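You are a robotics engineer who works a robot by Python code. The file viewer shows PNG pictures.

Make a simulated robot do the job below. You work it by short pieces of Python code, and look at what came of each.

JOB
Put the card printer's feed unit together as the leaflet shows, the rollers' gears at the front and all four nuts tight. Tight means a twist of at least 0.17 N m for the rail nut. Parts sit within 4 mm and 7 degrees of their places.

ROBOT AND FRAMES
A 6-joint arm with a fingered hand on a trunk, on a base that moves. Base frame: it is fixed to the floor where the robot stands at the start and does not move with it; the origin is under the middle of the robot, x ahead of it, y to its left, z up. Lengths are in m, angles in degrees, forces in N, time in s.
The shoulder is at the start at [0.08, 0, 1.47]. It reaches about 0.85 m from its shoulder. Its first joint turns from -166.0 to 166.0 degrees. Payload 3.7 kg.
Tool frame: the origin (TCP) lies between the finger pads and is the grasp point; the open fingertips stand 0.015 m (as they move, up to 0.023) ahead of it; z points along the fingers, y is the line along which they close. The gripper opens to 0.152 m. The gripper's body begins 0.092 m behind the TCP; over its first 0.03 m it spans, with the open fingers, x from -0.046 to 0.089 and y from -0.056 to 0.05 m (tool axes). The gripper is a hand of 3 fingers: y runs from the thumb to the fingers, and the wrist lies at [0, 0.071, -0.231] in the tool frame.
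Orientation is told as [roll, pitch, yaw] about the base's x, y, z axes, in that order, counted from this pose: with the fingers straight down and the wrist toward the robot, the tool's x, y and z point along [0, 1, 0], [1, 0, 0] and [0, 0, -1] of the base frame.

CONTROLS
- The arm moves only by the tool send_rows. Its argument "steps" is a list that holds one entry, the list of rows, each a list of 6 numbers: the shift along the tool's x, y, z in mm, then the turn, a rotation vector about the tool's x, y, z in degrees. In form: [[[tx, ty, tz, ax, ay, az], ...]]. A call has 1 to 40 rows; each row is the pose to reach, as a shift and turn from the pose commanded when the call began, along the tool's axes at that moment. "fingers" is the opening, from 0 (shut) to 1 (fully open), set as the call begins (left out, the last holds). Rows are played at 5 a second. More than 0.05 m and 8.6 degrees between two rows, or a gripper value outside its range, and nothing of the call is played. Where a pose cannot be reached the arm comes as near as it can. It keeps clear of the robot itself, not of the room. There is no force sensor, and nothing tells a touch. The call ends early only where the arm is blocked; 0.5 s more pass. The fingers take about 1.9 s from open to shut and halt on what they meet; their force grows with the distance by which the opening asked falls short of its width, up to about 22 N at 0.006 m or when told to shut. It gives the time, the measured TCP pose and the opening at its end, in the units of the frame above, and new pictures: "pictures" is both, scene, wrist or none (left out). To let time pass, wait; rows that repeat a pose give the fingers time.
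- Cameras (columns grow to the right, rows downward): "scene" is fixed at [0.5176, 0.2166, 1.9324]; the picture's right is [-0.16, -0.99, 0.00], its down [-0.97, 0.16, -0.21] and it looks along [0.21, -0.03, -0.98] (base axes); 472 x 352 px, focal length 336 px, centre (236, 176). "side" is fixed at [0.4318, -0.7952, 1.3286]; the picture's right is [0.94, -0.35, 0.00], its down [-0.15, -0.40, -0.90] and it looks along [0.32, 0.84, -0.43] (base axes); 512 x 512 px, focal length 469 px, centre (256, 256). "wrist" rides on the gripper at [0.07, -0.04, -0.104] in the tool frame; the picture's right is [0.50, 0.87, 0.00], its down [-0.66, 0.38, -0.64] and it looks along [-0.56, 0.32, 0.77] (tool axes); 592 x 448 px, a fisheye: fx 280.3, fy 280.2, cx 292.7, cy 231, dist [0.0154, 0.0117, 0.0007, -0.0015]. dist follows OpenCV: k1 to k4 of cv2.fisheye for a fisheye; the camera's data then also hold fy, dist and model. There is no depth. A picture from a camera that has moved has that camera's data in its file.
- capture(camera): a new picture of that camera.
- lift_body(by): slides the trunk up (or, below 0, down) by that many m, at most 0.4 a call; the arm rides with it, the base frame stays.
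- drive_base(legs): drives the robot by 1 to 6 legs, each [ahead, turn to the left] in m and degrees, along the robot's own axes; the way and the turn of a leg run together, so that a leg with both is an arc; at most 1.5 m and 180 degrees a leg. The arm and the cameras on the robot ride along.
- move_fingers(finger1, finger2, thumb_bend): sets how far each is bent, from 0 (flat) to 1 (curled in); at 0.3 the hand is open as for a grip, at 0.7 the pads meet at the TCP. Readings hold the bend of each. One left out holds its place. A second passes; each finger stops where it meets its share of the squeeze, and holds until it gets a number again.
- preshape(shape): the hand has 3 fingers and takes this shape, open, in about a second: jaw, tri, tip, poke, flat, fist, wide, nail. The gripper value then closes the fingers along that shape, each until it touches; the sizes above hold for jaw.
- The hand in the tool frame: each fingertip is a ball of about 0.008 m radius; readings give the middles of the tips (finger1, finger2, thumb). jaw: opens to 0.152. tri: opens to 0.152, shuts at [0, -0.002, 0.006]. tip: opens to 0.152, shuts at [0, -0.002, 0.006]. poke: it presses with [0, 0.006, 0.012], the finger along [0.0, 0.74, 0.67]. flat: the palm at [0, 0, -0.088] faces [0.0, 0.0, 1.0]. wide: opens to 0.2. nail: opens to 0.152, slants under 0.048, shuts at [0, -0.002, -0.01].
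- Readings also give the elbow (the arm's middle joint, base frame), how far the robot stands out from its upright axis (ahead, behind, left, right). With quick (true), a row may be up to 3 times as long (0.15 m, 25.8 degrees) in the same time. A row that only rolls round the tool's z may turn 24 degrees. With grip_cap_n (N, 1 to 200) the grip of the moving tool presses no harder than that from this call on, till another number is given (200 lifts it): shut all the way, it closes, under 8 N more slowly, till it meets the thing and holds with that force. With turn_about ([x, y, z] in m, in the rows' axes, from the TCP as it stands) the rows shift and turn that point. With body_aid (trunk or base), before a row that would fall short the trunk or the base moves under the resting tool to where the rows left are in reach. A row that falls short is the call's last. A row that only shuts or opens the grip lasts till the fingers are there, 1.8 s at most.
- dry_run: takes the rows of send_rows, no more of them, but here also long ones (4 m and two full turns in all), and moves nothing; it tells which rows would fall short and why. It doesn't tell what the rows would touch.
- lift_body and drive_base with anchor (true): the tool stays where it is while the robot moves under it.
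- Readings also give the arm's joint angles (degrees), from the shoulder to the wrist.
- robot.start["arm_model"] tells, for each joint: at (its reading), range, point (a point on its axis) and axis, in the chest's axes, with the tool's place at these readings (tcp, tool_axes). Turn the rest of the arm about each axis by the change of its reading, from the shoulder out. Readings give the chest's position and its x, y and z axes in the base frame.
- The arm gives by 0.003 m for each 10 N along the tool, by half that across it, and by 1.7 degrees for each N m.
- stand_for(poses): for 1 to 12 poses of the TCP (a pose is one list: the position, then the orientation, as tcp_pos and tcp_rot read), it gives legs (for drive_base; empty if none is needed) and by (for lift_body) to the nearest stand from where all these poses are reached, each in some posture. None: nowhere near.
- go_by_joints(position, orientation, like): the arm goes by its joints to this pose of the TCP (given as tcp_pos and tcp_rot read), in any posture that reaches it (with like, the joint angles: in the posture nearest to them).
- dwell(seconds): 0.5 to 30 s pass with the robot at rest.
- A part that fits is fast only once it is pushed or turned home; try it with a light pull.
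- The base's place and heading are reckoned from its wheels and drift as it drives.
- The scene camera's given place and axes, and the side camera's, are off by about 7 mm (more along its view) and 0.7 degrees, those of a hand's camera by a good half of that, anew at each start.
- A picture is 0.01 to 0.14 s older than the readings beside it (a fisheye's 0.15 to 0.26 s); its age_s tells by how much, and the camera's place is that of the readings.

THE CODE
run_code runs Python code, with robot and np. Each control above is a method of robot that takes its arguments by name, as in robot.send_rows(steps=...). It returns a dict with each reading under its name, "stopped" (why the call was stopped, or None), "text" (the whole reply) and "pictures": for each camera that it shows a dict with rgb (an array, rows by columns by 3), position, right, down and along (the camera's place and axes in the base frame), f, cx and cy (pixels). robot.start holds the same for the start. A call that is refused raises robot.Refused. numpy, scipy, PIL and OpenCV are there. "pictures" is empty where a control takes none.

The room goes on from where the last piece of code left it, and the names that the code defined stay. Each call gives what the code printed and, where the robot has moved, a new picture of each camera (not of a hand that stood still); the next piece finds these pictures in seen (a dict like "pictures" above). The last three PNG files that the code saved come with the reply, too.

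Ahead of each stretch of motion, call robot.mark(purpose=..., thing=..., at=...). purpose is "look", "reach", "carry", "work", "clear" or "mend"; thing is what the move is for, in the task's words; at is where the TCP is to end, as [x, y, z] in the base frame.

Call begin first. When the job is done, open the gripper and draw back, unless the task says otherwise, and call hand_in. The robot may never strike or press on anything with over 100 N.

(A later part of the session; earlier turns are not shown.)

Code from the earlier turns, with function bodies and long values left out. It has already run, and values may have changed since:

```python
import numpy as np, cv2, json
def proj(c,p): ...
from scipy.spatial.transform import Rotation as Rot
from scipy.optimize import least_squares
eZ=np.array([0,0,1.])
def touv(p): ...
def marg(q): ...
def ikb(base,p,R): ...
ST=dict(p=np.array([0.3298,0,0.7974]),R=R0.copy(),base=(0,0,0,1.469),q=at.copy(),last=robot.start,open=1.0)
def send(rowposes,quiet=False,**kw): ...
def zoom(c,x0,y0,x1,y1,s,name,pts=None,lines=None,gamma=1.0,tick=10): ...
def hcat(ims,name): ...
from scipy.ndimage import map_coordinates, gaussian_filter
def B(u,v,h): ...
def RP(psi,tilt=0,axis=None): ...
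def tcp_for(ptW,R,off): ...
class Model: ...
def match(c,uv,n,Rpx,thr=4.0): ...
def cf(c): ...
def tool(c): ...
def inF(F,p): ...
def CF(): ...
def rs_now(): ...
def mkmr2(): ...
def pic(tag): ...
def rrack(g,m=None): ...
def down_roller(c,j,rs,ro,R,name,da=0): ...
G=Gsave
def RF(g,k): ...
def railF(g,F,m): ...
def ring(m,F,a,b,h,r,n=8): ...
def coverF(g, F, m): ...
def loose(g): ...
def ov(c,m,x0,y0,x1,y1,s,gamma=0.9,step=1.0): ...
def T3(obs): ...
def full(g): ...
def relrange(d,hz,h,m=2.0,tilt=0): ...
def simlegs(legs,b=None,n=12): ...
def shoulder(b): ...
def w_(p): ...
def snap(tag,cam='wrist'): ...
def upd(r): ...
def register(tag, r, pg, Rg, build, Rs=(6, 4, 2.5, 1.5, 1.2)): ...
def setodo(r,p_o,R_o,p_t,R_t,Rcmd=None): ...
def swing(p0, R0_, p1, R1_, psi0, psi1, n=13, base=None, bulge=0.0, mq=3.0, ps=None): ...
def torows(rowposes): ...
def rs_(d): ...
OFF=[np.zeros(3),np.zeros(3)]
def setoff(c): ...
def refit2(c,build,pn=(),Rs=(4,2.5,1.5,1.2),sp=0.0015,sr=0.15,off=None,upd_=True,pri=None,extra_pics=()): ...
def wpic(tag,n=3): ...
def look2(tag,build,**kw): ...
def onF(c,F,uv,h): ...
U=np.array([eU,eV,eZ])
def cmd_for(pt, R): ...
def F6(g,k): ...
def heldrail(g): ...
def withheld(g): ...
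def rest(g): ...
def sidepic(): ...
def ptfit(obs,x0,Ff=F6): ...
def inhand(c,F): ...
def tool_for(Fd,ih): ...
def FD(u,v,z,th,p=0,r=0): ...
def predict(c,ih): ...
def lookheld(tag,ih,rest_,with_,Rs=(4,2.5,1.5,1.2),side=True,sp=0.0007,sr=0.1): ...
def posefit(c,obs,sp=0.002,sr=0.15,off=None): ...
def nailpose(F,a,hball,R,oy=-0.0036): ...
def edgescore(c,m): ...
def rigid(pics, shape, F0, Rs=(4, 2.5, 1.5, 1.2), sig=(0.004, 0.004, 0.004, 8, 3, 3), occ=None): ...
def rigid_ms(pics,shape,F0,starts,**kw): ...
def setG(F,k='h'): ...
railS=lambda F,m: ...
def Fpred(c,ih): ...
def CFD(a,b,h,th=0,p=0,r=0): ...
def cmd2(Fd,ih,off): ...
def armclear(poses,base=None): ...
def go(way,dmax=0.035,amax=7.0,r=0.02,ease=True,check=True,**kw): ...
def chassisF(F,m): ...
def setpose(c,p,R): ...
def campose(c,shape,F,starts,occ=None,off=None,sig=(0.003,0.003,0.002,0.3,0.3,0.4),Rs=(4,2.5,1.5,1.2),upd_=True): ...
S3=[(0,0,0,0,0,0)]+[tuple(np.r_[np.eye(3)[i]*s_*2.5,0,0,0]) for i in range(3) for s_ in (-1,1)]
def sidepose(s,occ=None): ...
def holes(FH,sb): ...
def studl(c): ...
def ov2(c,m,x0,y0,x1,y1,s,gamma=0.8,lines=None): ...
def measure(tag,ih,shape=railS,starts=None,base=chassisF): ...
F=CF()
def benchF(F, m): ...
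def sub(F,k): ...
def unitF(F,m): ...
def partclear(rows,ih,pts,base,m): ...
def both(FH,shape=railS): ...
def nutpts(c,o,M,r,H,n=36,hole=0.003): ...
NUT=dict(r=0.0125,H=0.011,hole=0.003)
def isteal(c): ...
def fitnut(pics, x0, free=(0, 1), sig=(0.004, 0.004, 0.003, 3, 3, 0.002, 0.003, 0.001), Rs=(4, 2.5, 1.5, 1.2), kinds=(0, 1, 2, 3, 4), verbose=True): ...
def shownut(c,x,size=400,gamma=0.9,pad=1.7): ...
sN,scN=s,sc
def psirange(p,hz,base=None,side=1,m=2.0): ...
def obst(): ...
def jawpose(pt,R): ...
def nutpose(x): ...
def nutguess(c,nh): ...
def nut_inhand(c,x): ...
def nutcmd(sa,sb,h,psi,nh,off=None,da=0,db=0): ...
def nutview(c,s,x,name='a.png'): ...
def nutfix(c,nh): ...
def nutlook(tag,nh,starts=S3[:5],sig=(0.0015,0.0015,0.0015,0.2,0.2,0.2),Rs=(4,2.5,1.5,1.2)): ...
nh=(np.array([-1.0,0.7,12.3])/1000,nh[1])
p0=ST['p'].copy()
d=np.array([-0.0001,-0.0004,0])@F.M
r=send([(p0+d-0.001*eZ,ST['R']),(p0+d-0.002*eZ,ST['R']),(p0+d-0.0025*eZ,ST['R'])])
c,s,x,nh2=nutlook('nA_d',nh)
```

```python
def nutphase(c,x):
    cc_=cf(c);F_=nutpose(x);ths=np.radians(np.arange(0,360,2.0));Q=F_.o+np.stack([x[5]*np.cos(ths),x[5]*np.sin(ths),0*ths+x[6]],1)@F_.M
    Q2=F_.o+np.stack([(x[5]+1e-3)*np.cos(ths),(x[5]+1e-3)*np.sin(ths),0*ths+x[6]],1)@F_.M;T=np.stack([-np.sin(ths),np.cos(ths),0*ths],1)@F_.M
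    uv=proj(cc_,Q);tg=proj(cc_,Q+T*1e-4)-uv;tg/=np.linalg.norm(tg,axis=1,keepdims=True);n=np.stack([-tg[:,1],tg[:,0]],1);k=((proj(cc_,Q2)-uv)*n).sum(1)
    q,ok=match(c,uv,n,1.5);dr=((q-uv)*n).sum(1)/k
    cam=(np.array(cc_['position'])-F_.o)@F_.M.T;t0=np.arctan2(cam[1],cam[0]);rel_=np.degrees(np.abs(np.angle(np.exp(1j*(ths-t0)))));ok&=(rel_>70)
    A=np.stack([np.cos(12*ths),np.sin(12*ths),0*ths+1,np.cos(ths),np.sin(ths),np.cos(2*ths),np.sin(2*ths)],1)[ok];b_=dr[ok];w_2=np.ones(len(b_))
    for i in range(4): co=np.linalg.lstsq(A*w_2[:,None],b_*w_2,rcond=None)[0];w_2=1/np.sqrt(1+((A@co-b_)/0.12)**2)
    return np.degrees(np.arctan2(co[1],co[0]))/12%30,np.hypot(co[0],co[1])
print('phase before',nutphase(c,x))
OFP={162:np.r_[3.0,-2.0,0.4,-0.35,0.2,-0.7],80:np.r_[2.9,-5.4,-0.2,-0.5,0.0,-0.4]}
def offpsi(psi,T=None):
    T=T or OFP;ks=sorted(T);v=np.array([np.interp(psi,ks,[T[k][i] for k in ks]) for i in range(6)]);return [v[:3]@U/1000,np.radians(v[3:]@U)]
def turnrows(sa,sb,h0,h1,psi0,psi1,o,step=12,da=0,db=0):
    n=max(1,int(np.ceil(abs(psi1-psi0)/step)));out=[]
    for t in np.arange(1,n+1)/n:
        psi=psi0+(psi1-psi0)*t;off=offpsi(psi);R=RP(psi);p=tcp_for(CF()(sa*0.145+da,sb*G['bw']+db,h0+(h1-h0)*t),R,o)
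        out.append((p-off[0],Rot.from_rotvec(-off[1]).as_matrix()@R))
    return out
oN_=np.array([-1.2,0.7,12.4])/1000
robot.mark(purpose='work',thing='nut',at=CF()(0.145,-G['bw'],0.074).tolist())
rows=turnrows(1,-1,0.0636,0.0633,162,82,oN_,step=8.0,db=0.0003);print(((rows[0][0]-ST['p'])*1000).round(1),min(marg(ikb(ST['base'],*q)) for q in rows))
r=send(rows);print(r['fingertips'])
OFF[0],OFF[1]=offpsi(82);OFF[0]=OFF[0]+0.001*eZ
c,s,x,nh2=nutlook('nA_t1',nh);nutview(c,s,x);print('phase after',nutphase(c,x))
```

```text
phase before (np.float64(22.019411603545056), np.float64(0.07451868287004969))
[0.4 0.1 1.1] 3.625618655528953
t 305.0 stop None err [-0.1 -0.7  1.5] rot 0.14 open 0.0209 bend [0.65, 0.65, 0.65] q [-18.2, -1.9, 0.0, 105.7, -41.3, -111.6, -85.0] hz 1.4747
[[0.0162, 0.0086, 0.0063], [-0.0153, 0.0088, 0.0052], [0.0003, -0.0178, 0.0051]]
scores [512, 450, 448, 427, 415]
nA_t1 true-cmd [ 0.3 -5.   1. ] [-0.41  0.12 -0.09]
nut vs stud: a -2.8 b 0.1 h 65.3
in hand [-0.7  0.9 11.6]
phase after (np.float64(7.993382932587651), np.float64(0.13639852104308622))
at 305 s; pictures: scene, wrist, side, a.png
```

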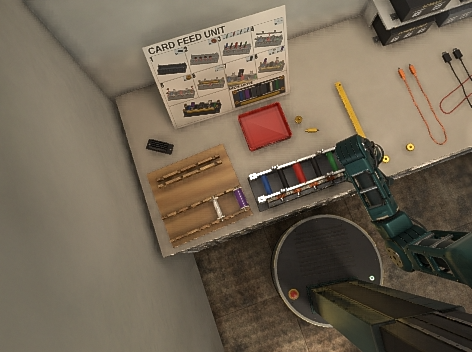

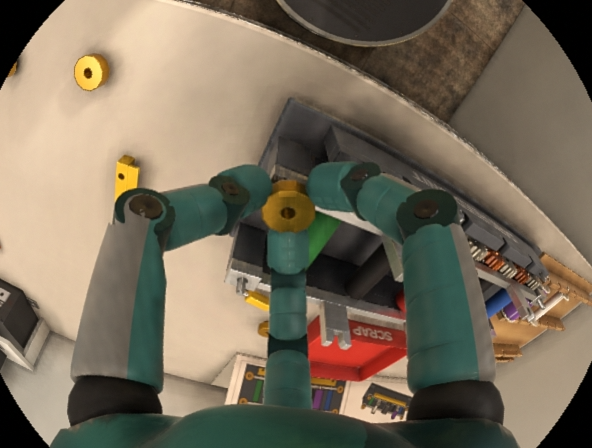

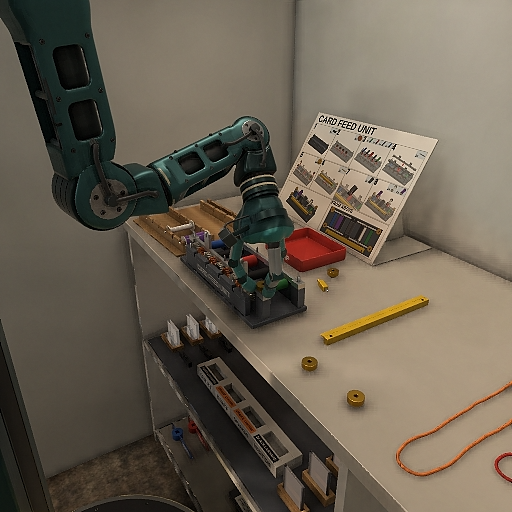

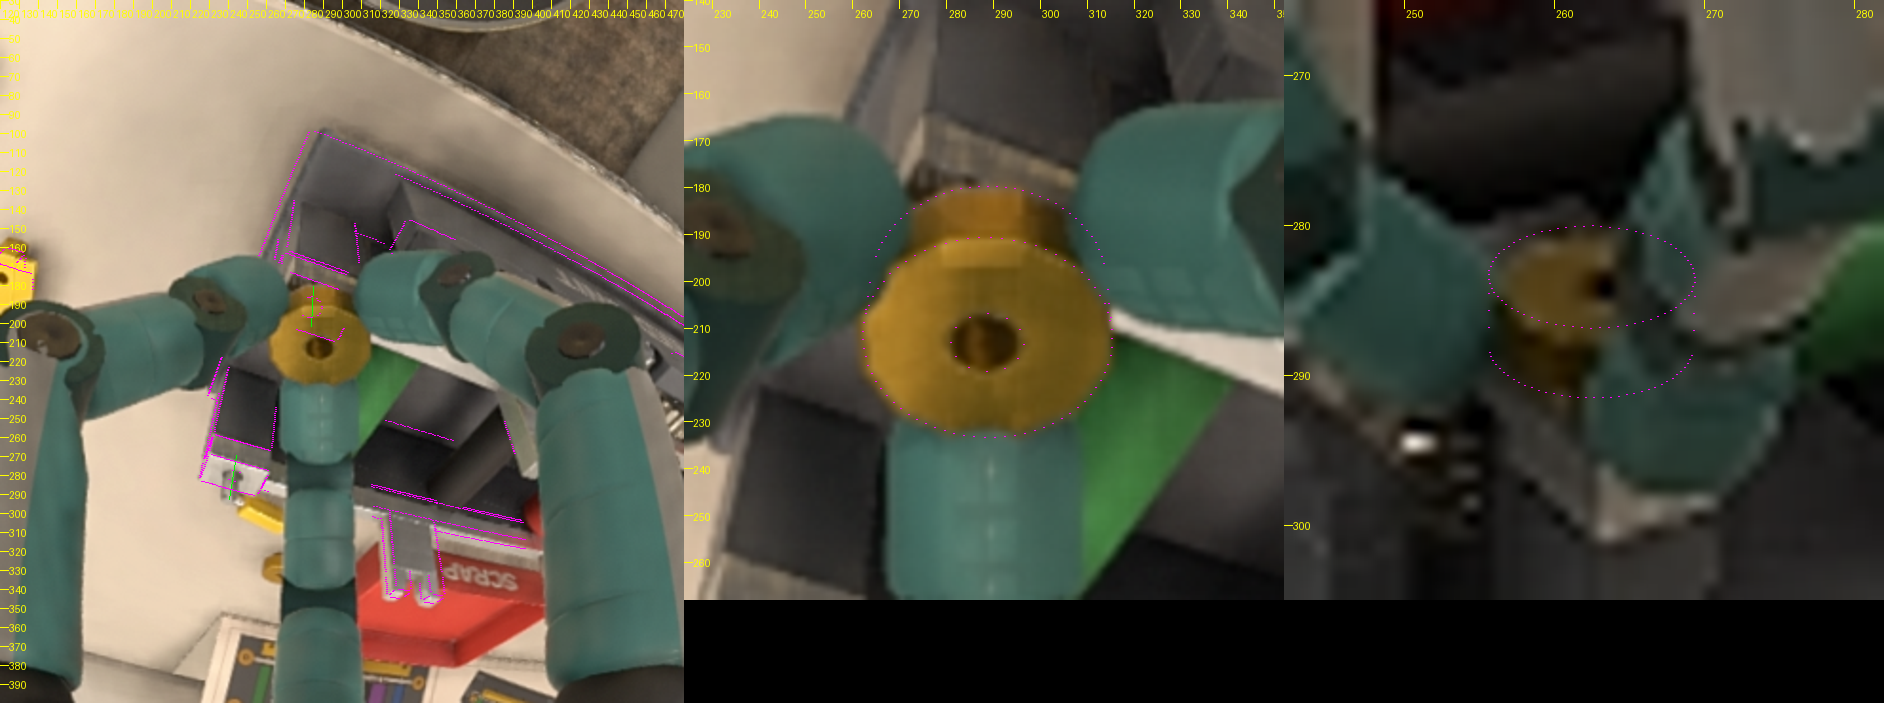

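```python
def sidechk(s,Rs=(3,2,1.2)):
    F=CF();Fb=rigid([s],unitF,F,Rs=Rs,sig=(0.003,0.003,0.0002,0.02,0.02,1.0))[0];print('side sees chassis off',(inF(F,Fb.o)*1000).round(2),np.degrees(Rot.from_matrix(Fb.M.T@F.M).as_rotvec()).round(2));return Fb
Fb=sidechk(s);sidechk(sN)
ON={'unit'}
S9=[(a,b_,0,0,0,0) for a in (-2,0,2) for b_ in (-2,0,2)]
campose(c,benchF,CF(),S9,off=[np.array([2.9,-5.4,0.8])@U/1000,offpsi(82)[1]],sig=(0.0015,0.0015,0.001,0.15,0.15,0.2),Rs=(3,2,1.2));x,nh2=nutfix(c,nh)
hcat([ov2(c,benchF(CF(),Model()),180,60,592,400,2.6),ov2(s,benchF(CF(),Model()),170,215,320,335,6)],'a.png')
```

```text
side sees chassis off [-0.53  0.11  0.01] [-0.    0.    0.13]
side sees chassis off [-0.26  0.04  0.06] [ 0.   -0.    0.07]
scores [508, 468, 443, 429, 423, 419, 418, 408, 405]
nA_t1 true-cmd [-0.4 -6.9  1. ] [-0.58 -0.18 -0.38]
nut vs stud: a -3.5 b -1.8 h 65.3
in hand [-0.7  0.9 11.6]
at 305 s; pictures: a.png
```

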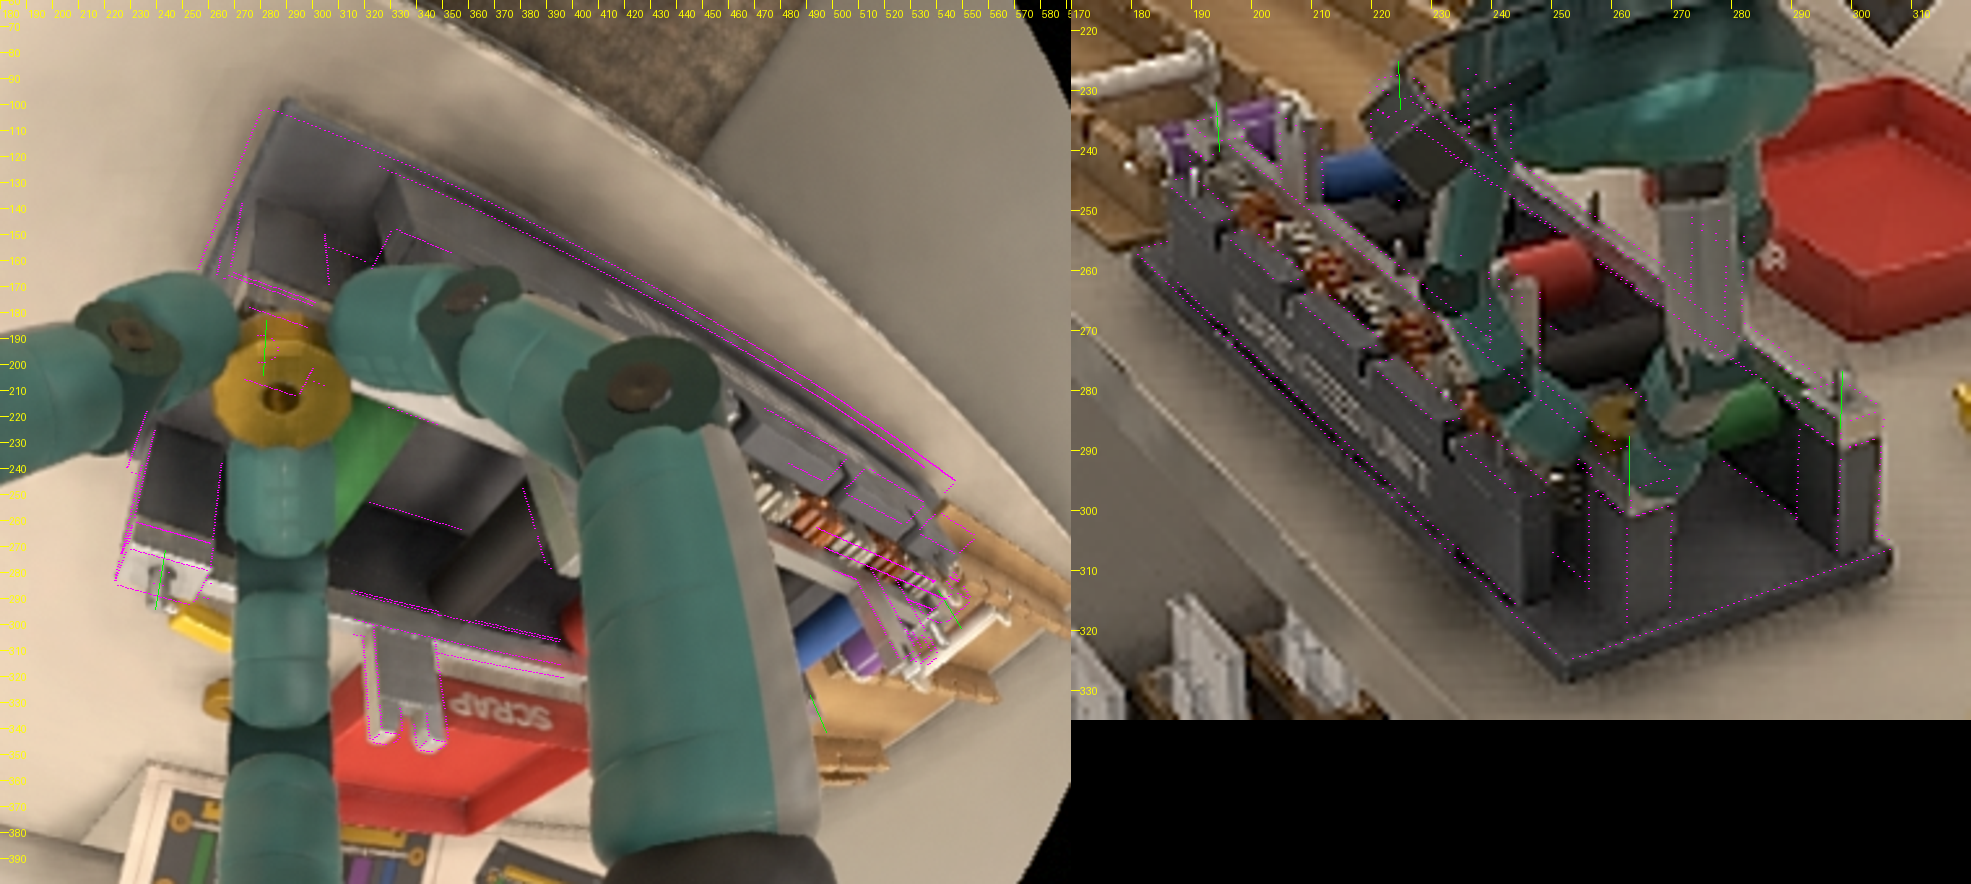

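```python
c_old=c;OFF[0],OFF[1]=offpsi(82);OFF[0]=OFF[0]+0.001*eZ
c,s,x,nh2=nutlook('nA_t1b',nh);print('phase',nutphase(c,x),c['age_s'] if 'age_s' in c else None,np.abs(c['rgb'].astype(float)-c_old['rgb']).mean())
hcat([ov2(c,benchF(CF(),Model()),180,60,592,400,2.6),shownut(c,x,600,pad=2.2)],'a.png')
```

```text
scores [506, 442, 434, 428, 413]
nA_t1b true-cmd [ 0.4 -4.9  0.9] [-0.38  0.14 -0.02]
nut vs stud: a -2.7 b 0.1 h 65.3
in hand [-0.6  0.8 11.4]
phase (np.float64(7.728413399340218), np.float64(0.15441976879251346)) 0.167 0.5367034165862291
at 305 s; pictures: a.png
```

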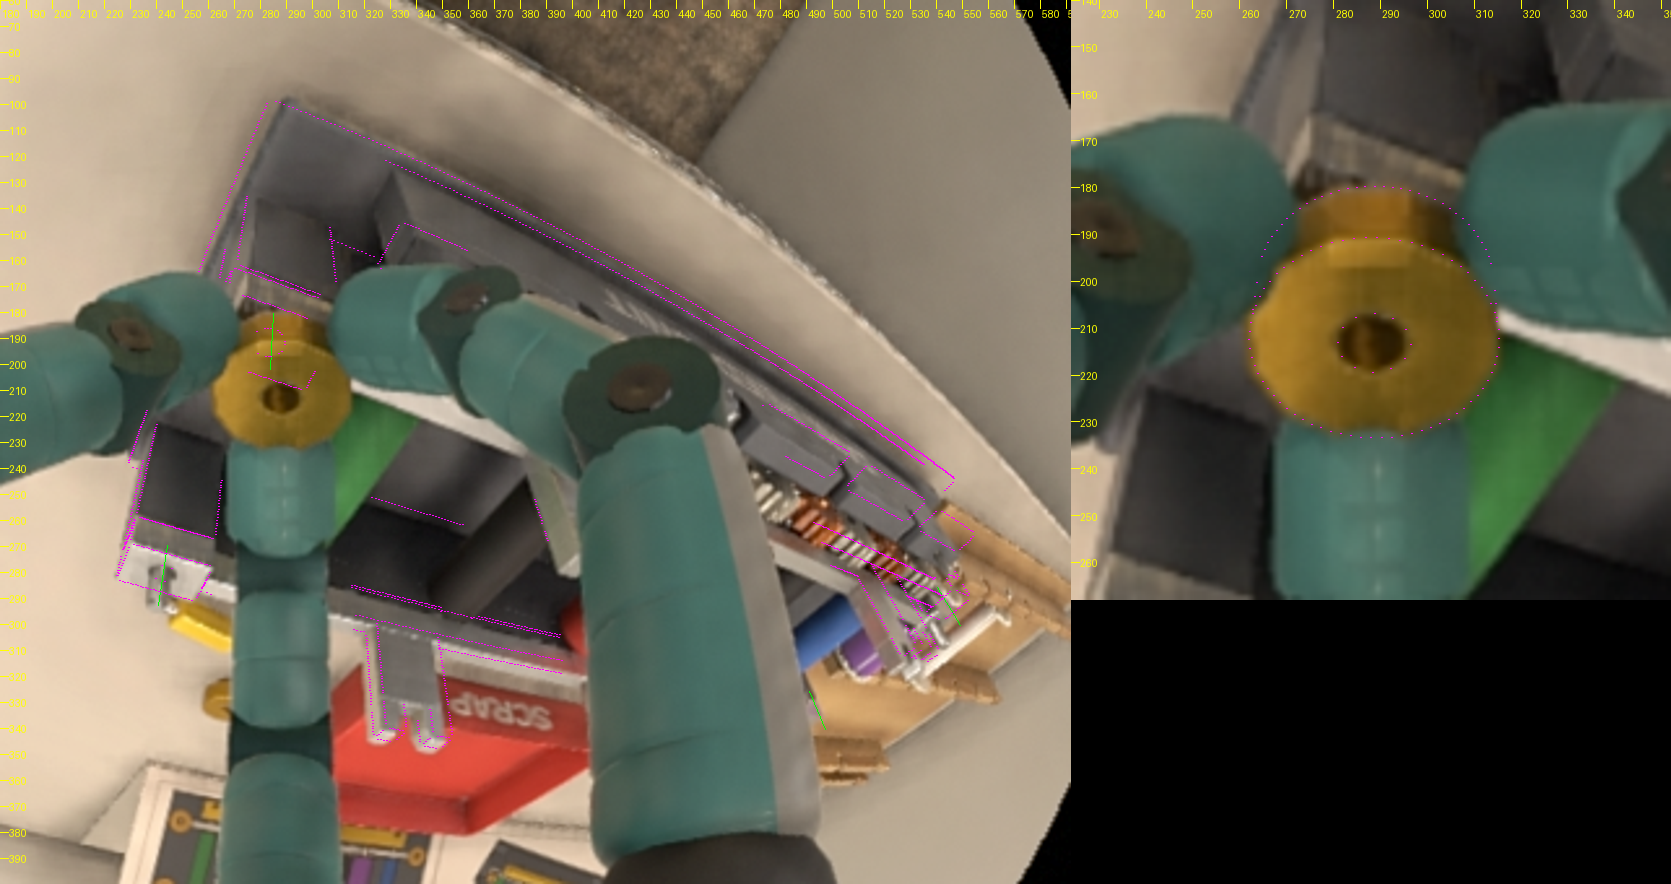

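```python
OFF[0],OFF[1]=offpsi(82)
campose(c,benchF,CF(),[(0,0,0,0,0,z) for z in (-3,-2,-1,1,2,3)],sig=(0.002,0.002,0.002,0.3,0.3,2),upd_=False);x,nh2=nutfix(c,nh);print('phase',nutphase(c,x))
hcat([ov2(c,benchF(CF(),Model()),180,60,592,400,2.6),shownut(c,x,600,pad=2.2)],'a.png')
```

```text
scores [818, 809, 489, 438, 409, 365]
nA_t1b true-cmd [ 2.7 -5.   1.3] [-0.65 -0.23  2.04]
nut vs stud: a -0.3 b -0.0 h 65.8
in hand [-0.6  0.8 11.4]
phase (np.float64(9.77727341112026), np.float64(0.15107060595177768))
at 305 s; pictures: a.png
```

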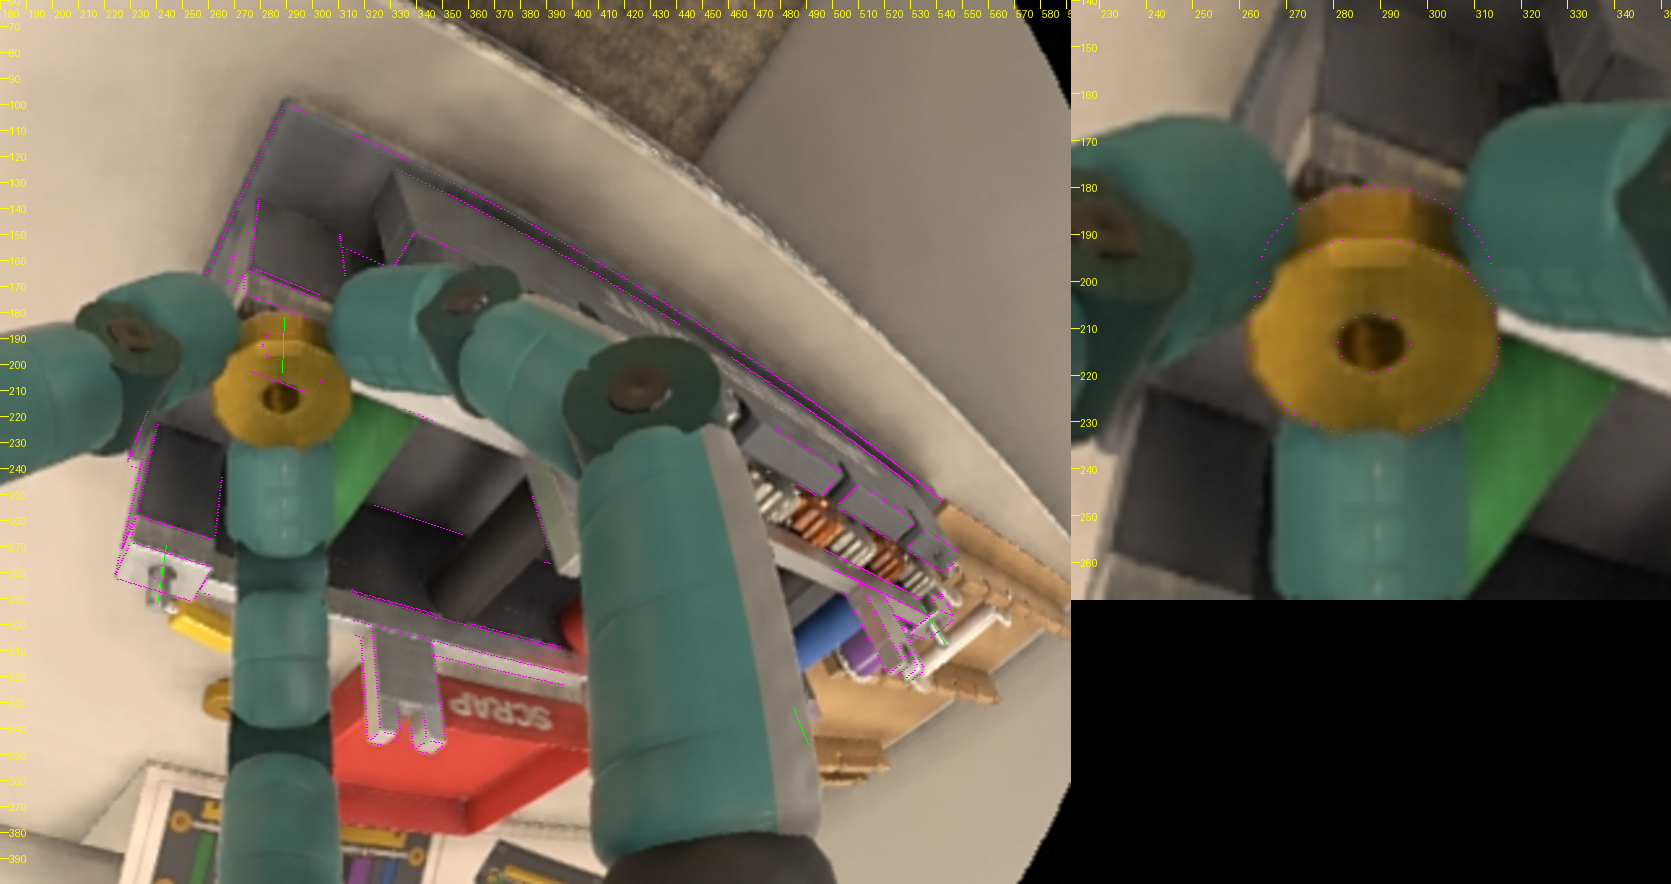

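```python
def nuth(c,sa,sb,h0,phase=True):
    o=touv(CF()(sa*0.145,sb*G['bw']+0.0003,h0));x=fitnut([c],o,free=(0,1,2),Rs=(4,2.5,1.5,1.2),sig=(0.00015,0.00015,0.003,2,2,0,0,0),verbose=False)
    x2=fitnut([c],x[:3],free=(0,1,2),Rs=(1.5,1.2),sig=(0.002,0.002,0.002,2,2,0,0,0),verbose=False)
    q=inF(CF(),B(*x[:3]));q2=inF(CF(),B(*x2[:3]));ph=nutphase(c,x2)
    print('nut h %.2f | free fit a %.1f b %.1f h %.1f | phase %.1f (%.2f)'%(q[2]*1e3,(q2[0]-sa*0.145)*1e3,(q2[1]-sb*G['bw'])*1e3,q2[2]*1e3,*ph));return x2,q[2],q2[2]
def prof(n):
    w_2=np.ones(n);w_2[-1]=0.25
    if n>2: w_2[0]=0.7
    return np.cumsum(w_2)/w_2.sum()
def turnrows(sa,sb,h0,h1,psi0,psi1,o,step=23,da=0,db=0.0003,T=None):
    n=1
    while np.diff(np.r_[0,prof(n)]).max()*abs(psi1-psi0)>step: n+=1
    out=[]
    for t in prof(n):
        psi=psi0+(psi1-psi0)*t;off=offpsi(psi,T);R=RP(psi);p=tcp_for(CF()(sa*0.145+da,sb*G['bw']+db,h0+(h1-h0)*t),R,o)
        out.append((p-off[0],Rot.from_rotvec(-off[1]).as_matrix()@R))
    return out
oN_=np.array([-0.5,0.5,12.6])/1000
rows=[(ST['p'],ST['R'])]+turnrows(1,-1,0.0645,0.0645,82,162,oN_);print(np.round(torows(rows),1))
try: r=send(rows,fingers=0.24,grip_cap_n=8)
except robot.Refused as e: print('REFUSED',e)
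```

```text
[[  0.    0.    0.    0.    0.    0. ]
 [ -0.3   0.   -1.3   0.    0.  -14.2]
 [  0.3  -0.1  -1.2   0.1   0.1 -34.6]
 [  0.9  -0.2  -1.    0.1   0.1 -54.9]
 [  1.5  -0.2  -0.9   0.1   0.2 -75.2]
 [  1.7  -0.2  -0.8   0.1   0.2 -80.3]]
t 307.4 stop None err [1.5 0.4 0.2] rot 0.21 open 0.0354 bend [0.6, 0.6, 0.61] q [-8.6, -15.4, 0.0, 118.4, -12.5, -64.8, -160.9] hz 1.4747
at 307 s; pictures: scene, wrist, side
```

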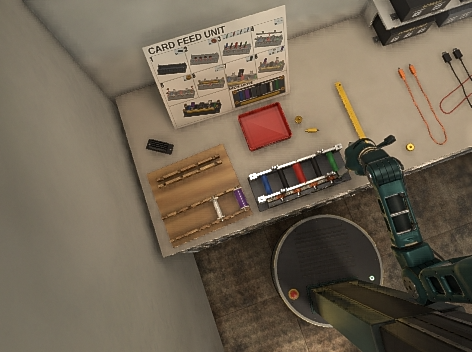

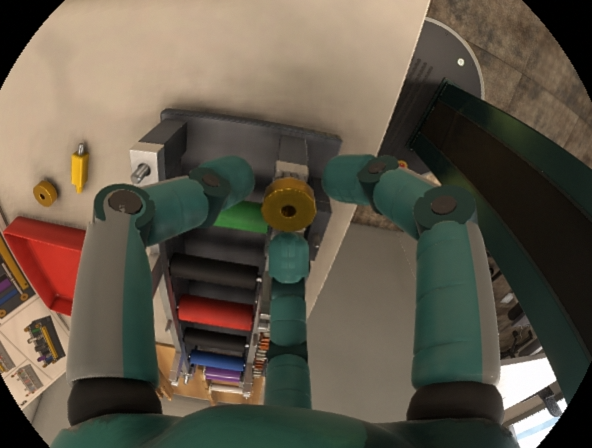

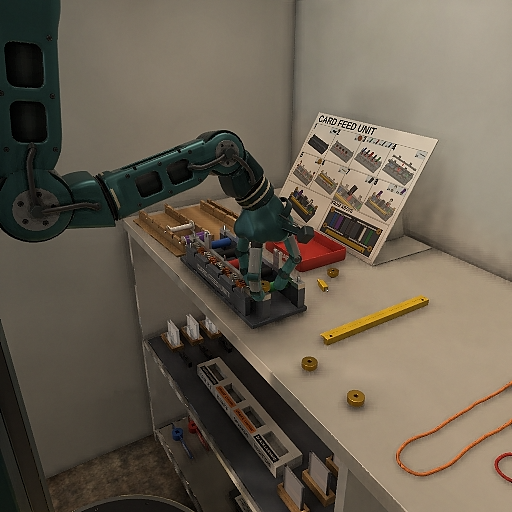

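```python
SY=[(0,0,0,0,0,z) for z in (0,-1,1)]+S3[1:5]
def nutcheck(tag,sa,sb,h0,psi,T=None,view=None):
    OFF[0],OFF[1]=offpsi(psi,T);c=wpic(tag);campose(c,benchF,CF(),SY,sig=(0.0015,0.0015,0.0015,0.2,0.2,0.7))
    x,h,h2=nuth(c,sa,sb,h0);p,R=tool(c);print('nut in tool',(R.T@(B(*x[:3])-p)*1000).round(1))
    if view: s=sidepic();nutview(c,s,x,view)
    return c,x,h,h2
c,x,h,h2=nutcheck('nA_r1',1,-1,0.0645,162,view='a.png')
def stroke(sa,sb,h0,dh,p0_,p1_,cap=8,T=None,press=0.0004,back=True,step=23,op=0.24):
    r=send([(ST['p'],ST['R'])]+turnrows(sa,sb,h0-press,h0-dh-press,p0_,p1_,oN_,T=T,step=step),fingers=0,grip_cap_n=cap,quiet=True);t1=r['fingertips'];o1=r['opening']
    assert not r['stopped']
    if back:
        r=send([(ST['p'],ST['R'])]+turnrows(sa,sb,h0-dh,h0-dh,p1_,p0_,oN_,T=T),fingers=op,quiet=True);assert not r['stopped']
    print('t',r['time_s'],'held opening',o1,'z',[t[2] for t in t1]);return r
r=stroke(1,-1,h,0.0002,163,81)
c,x,hb,h2b=nutcheck('nA_r2',1,-1,h,163,view='b.png')
```

```text
scores [815, 815, 814, 812, 641, 551, 549]
nA_r1 true-cmd [ 2.4 -1.8 -0.7] [-0.22  0.01 -1.24]
nut h 64.21 | free fit a 1.1 b 0.6 h 65.6 | phase 5.6 (0.14)
nut in tool [ 1.1 -0.1 10.5]
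t 312.2 held opening 0.0198 z [0.0055, 0.0062, 0.0054]
scores [841, 841, 840, 838, 809, 801, 567]
nA_r2 true-cmd [ 2.5 -2.1  0.4] [-0.43 -0.04 -1.01]
nut h 64.10 | free fit a -0.3 b 0.8 h 63.7 | phase 18.7 (0.16)
nut in tool [-0.6 -0.2 13. ]
at 312 s; pictures: scene, wrist, side, a.png, b.png
```

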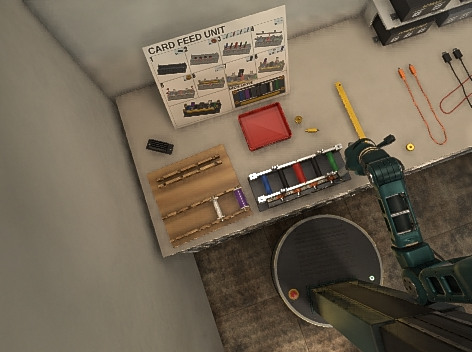

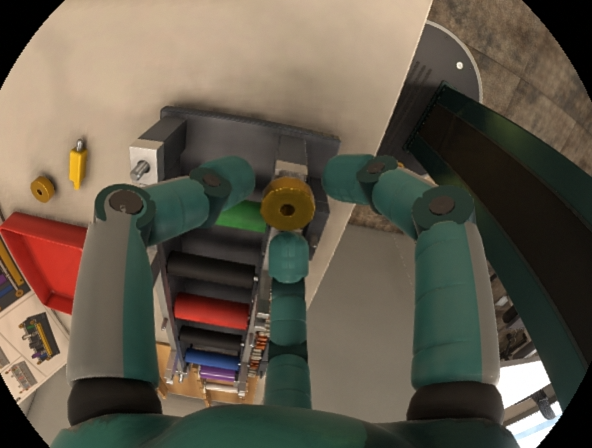

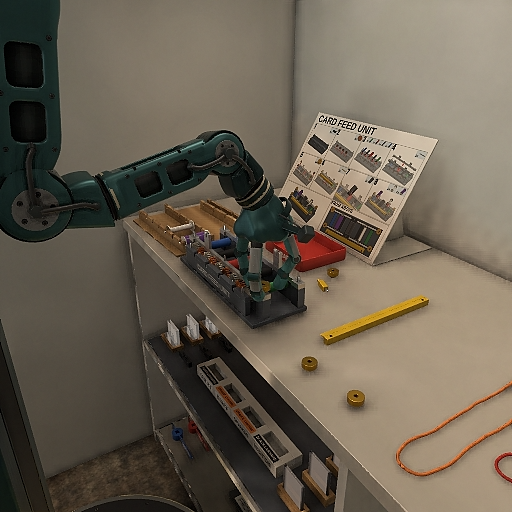

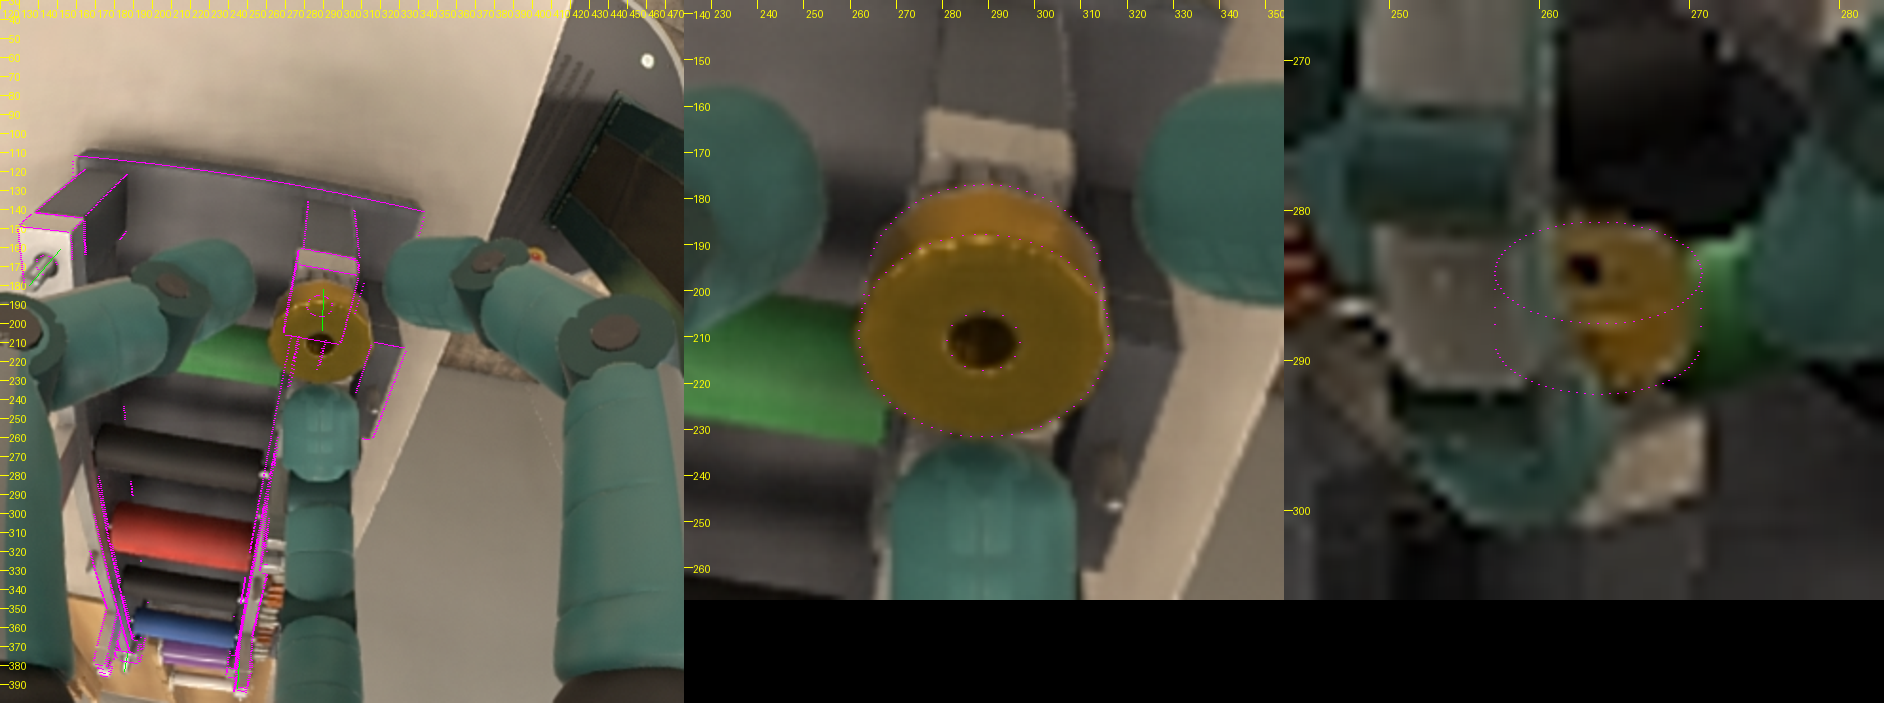

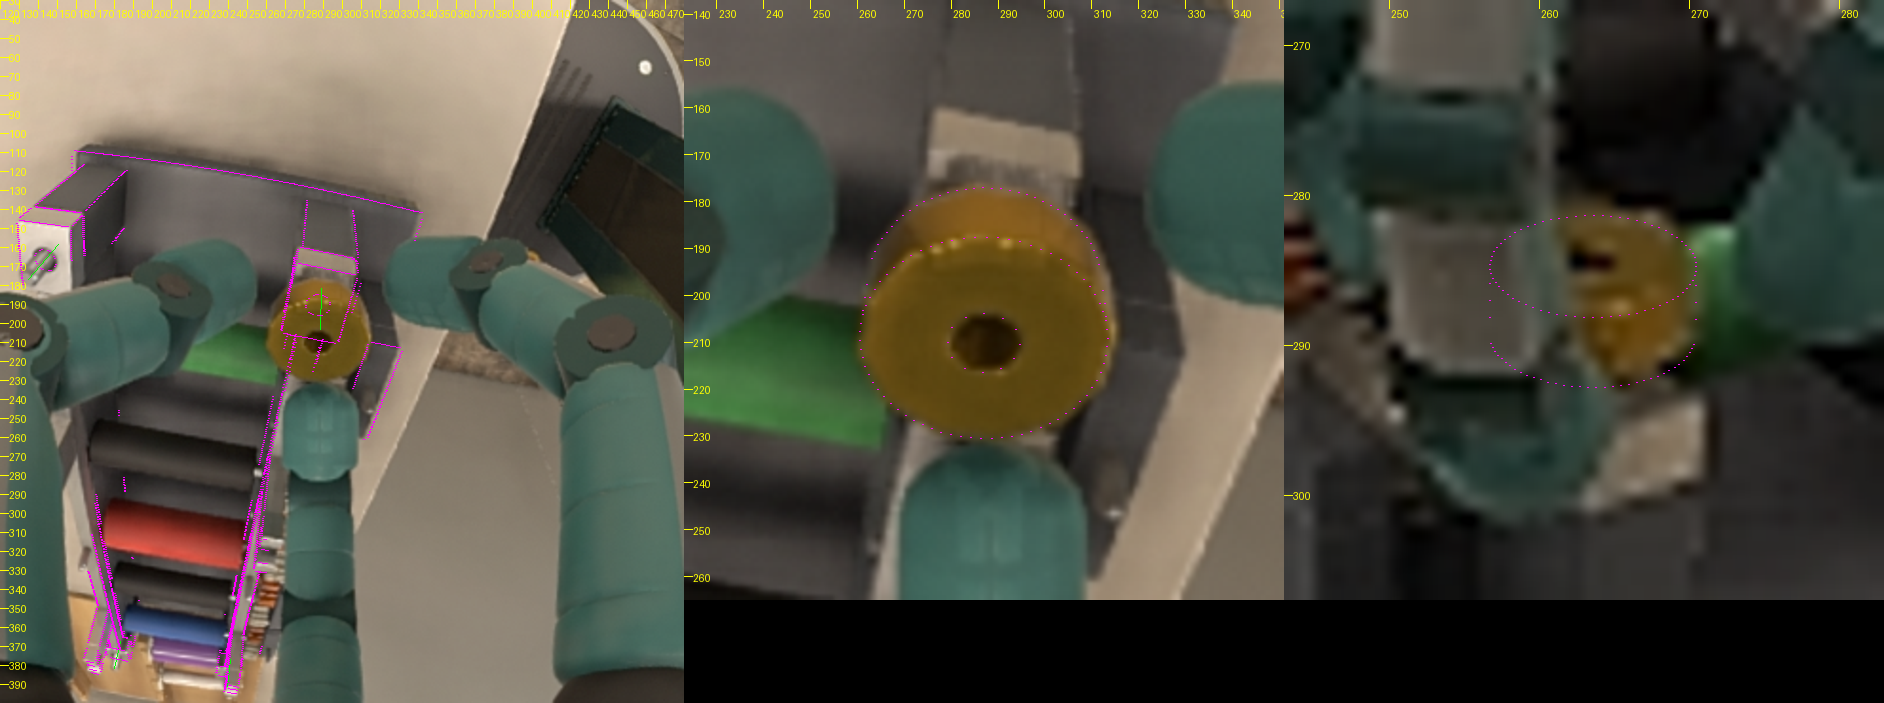

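```python
import inspect,time
robot.mark(purpose="work",thing="rail nut (front right)",at=[float(v) for v in ST['p']])
h_=0.0641
for k in range(3):
    r=stroke(1,-1,h_,0.0002,163,80);h_-=0.0002
c,x,hb,h2=nutcheck('nA5',1,-1,h_,163,view='a.png');print(hb,h2,nutphase(c,x))
```

```text
t 317.4 held opening 0.0176 z [0.0072, 0.0054, 0.0059]
t 322.4 held opening 0.0197 z [0.0064, 0.0059, 0.0058]
t 327.1 held opening 0.0191 z [0.0054, 0.0062, 0.0069]
scores [833, 832, 821, 787, 770, 684, 627]
nA5 true-cmd [ 2.3 -2.1 -0.3] [-0.35  0.3  -0.71]
nut h 63.70 | free fit a 1.4 b 0.8 h 65.5 | phase 14.8 (0.07)
nut in tool [ 1.3 -0.7  9.9]
0.06370234133829888 0.06550977880914144 (np.float64(14.778391216554299), np.float64(0.07143893691962017))
at 327 s; pictures: scene, wrist, side, a.png
```

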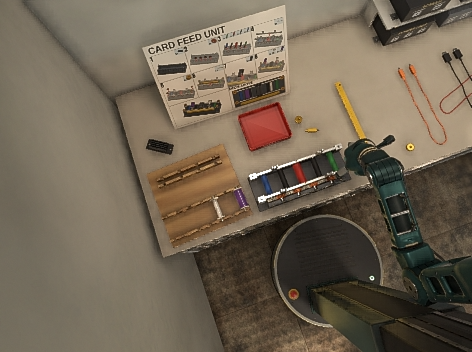

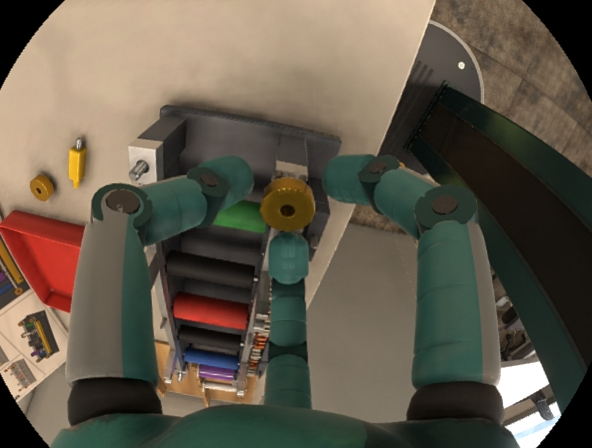

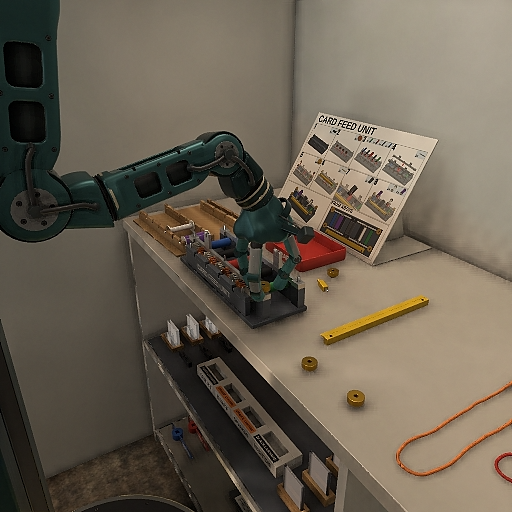

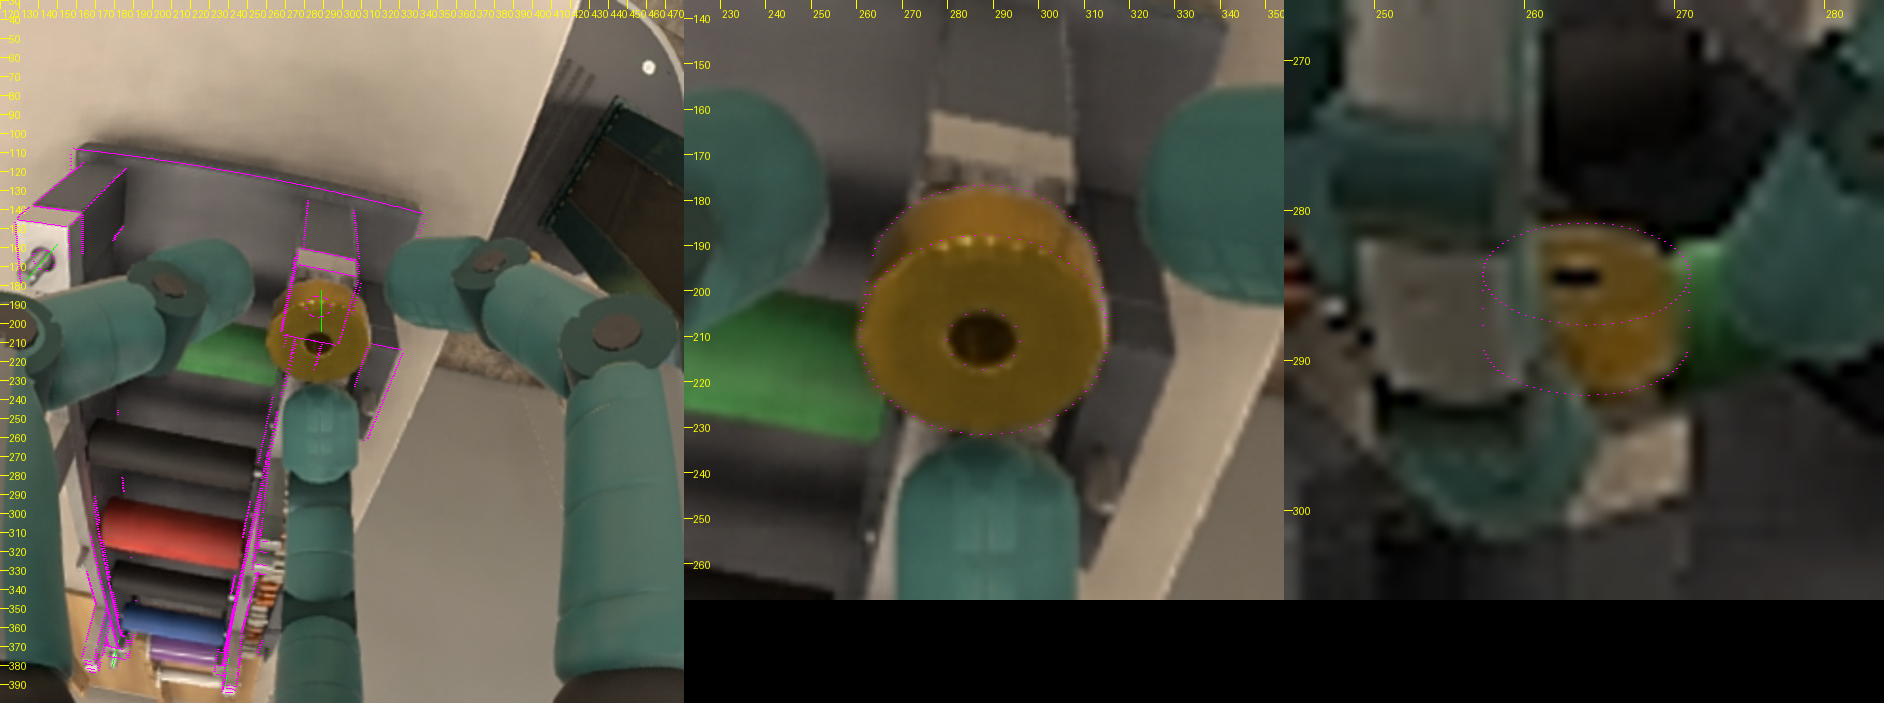

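```python
hcat([zoom(pic(t),245,150,335,250,7,None,gamma=0.7) for t in ['nA_r1','nA_r2','nA5']],'a.png')
for t in ['nA_d','nA_r1','nA_r2','nA5']:
    c_=pic(t);print(t,(U@(c_['cp']-CF().o)*1000).round(2),c_['last']['tcp_pos'],c_['last']['tcp_rot'])
```

```text
nA_d [143.37 -36.25  74.49] [0.7005635825074839, -0.14720226701223058, 0.9304] [-0.6, 0.2, np.float64(172.16049480580497)]
nA_r1 [142.53 -35.97  76.7 ] [0.7003528315209442, -0.1461042761098673, 0.9297] [0.0, 0.2, np.float64(172.56049480580498)]
nA_r2 [142.52 -35.96  76.21] [0.699849920747848, -0.1458091816261779, 0.9305] [0.1, 0.0, np.float64(173.76049480580497)]
nA5 [142.52 -35.96  75.7 ] [0.6998391601916935, -0.14470923425905927, 0.9296] [-0.1, 0.3, np.float64(173.66049480580497)]
at 327 s; pictures: a.png
```

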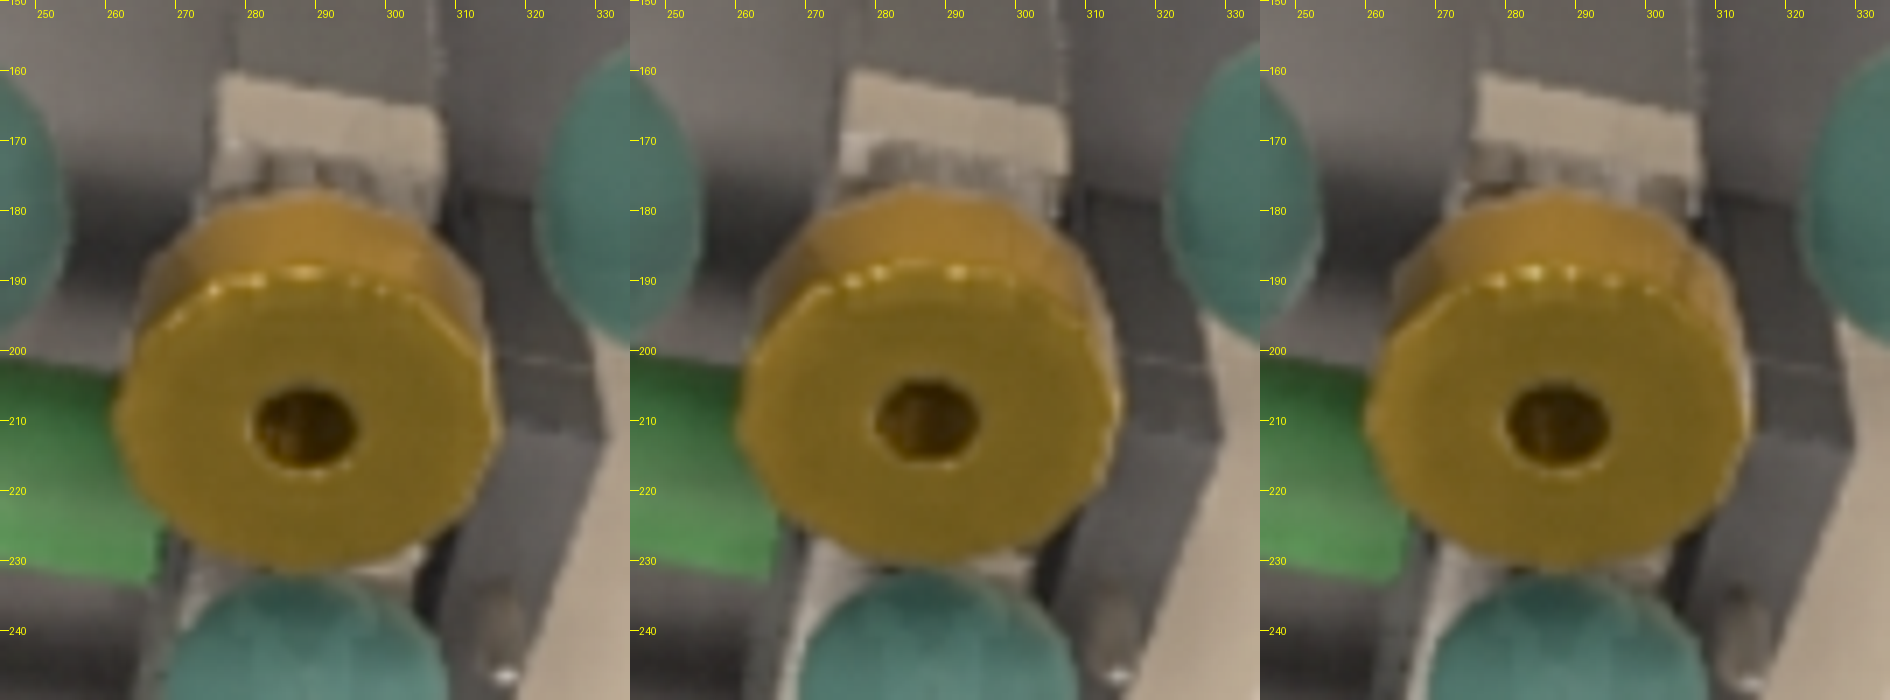

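```python
import cv2
def pshift(c1,c2,box,circ=False):
    x0,y0,x1,y1=box;g1=cv2.GaussianBlur(c1['rgb'].astype(np.float32),(0,0),0.8);g2=cv2.GaussianBlur(c2['rgb'].astype(np.float32),(0,0),0.8)
    yy,xx=np.mgrid[y0:y1,x0:x1];m=np.ones_like(xx,bool)
    if circ: m=((xx-(x0+x1-1)/2)/(x1-x0)*2)**2+((yy-(y0+y1-1)/2)/(y1-y0)*2)**2<1
    xx=xx[m];yy=yy[m];a=g1[yy,xx]
    def res(d):
        b=np.stack([map_coordinates(g2[...,k],[yy+d[1],xx+d[0]],order=1) for k in range(3)],1);return (a-b*(1+d[2])).ravel()
    best=min((least_squares(res,[dx,dy,0],diff_step=None,x_scale=[1,1,0.05],loss='soft_l1',f_scale=6) for dx in (-1.1,0.1,1.1) for dy in (-1.1,0.1,1.1)),key=lambda s:s.cost)
    return best.x[:2].round(2)
ref=pic('nA_r1')
for t in ['nA_r2','nA5']:
    c_=pic(t)
    print(t,'wall end',pshift(ref,c_,(270,154,313,168)),'hole',pshift(ref,c_,(277,201,300,222),True),'pin',pshift(ref,c_,(312,230,325,252)),'outer wall',pshift(ref,c_,(322,200,338,222)),'green',pshift(ref,c_,(235,222,270,240)))
cc_=cf(pic('nA5'))
for h in (0.0734,0.0724): print(proj(cc_,np.array([CF()(0.145,-G['bw'],h)])))
print(NUT)
```

```text
nA_r2 wall end [-0.36 -0.34] hole [-1.04 -0.93] pin [-2.27 -0.08] outer wall [-2.02 -0.08] green [-1.3  -0.96]
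nA5 wall end [0.01 0.29] hole [-1.19 -0.3 ] pin [-1.92  0.72] outer wall [-1.57  0.64] green [-1.61 -0.64]
[[288.9664 211.8933]]
[[288.9922 210.5733]]
{'r': 0.012, 'H': 0.0093, 'hole': 0.0035}
at 327 s; pictures: none, as the robot has not moved
```

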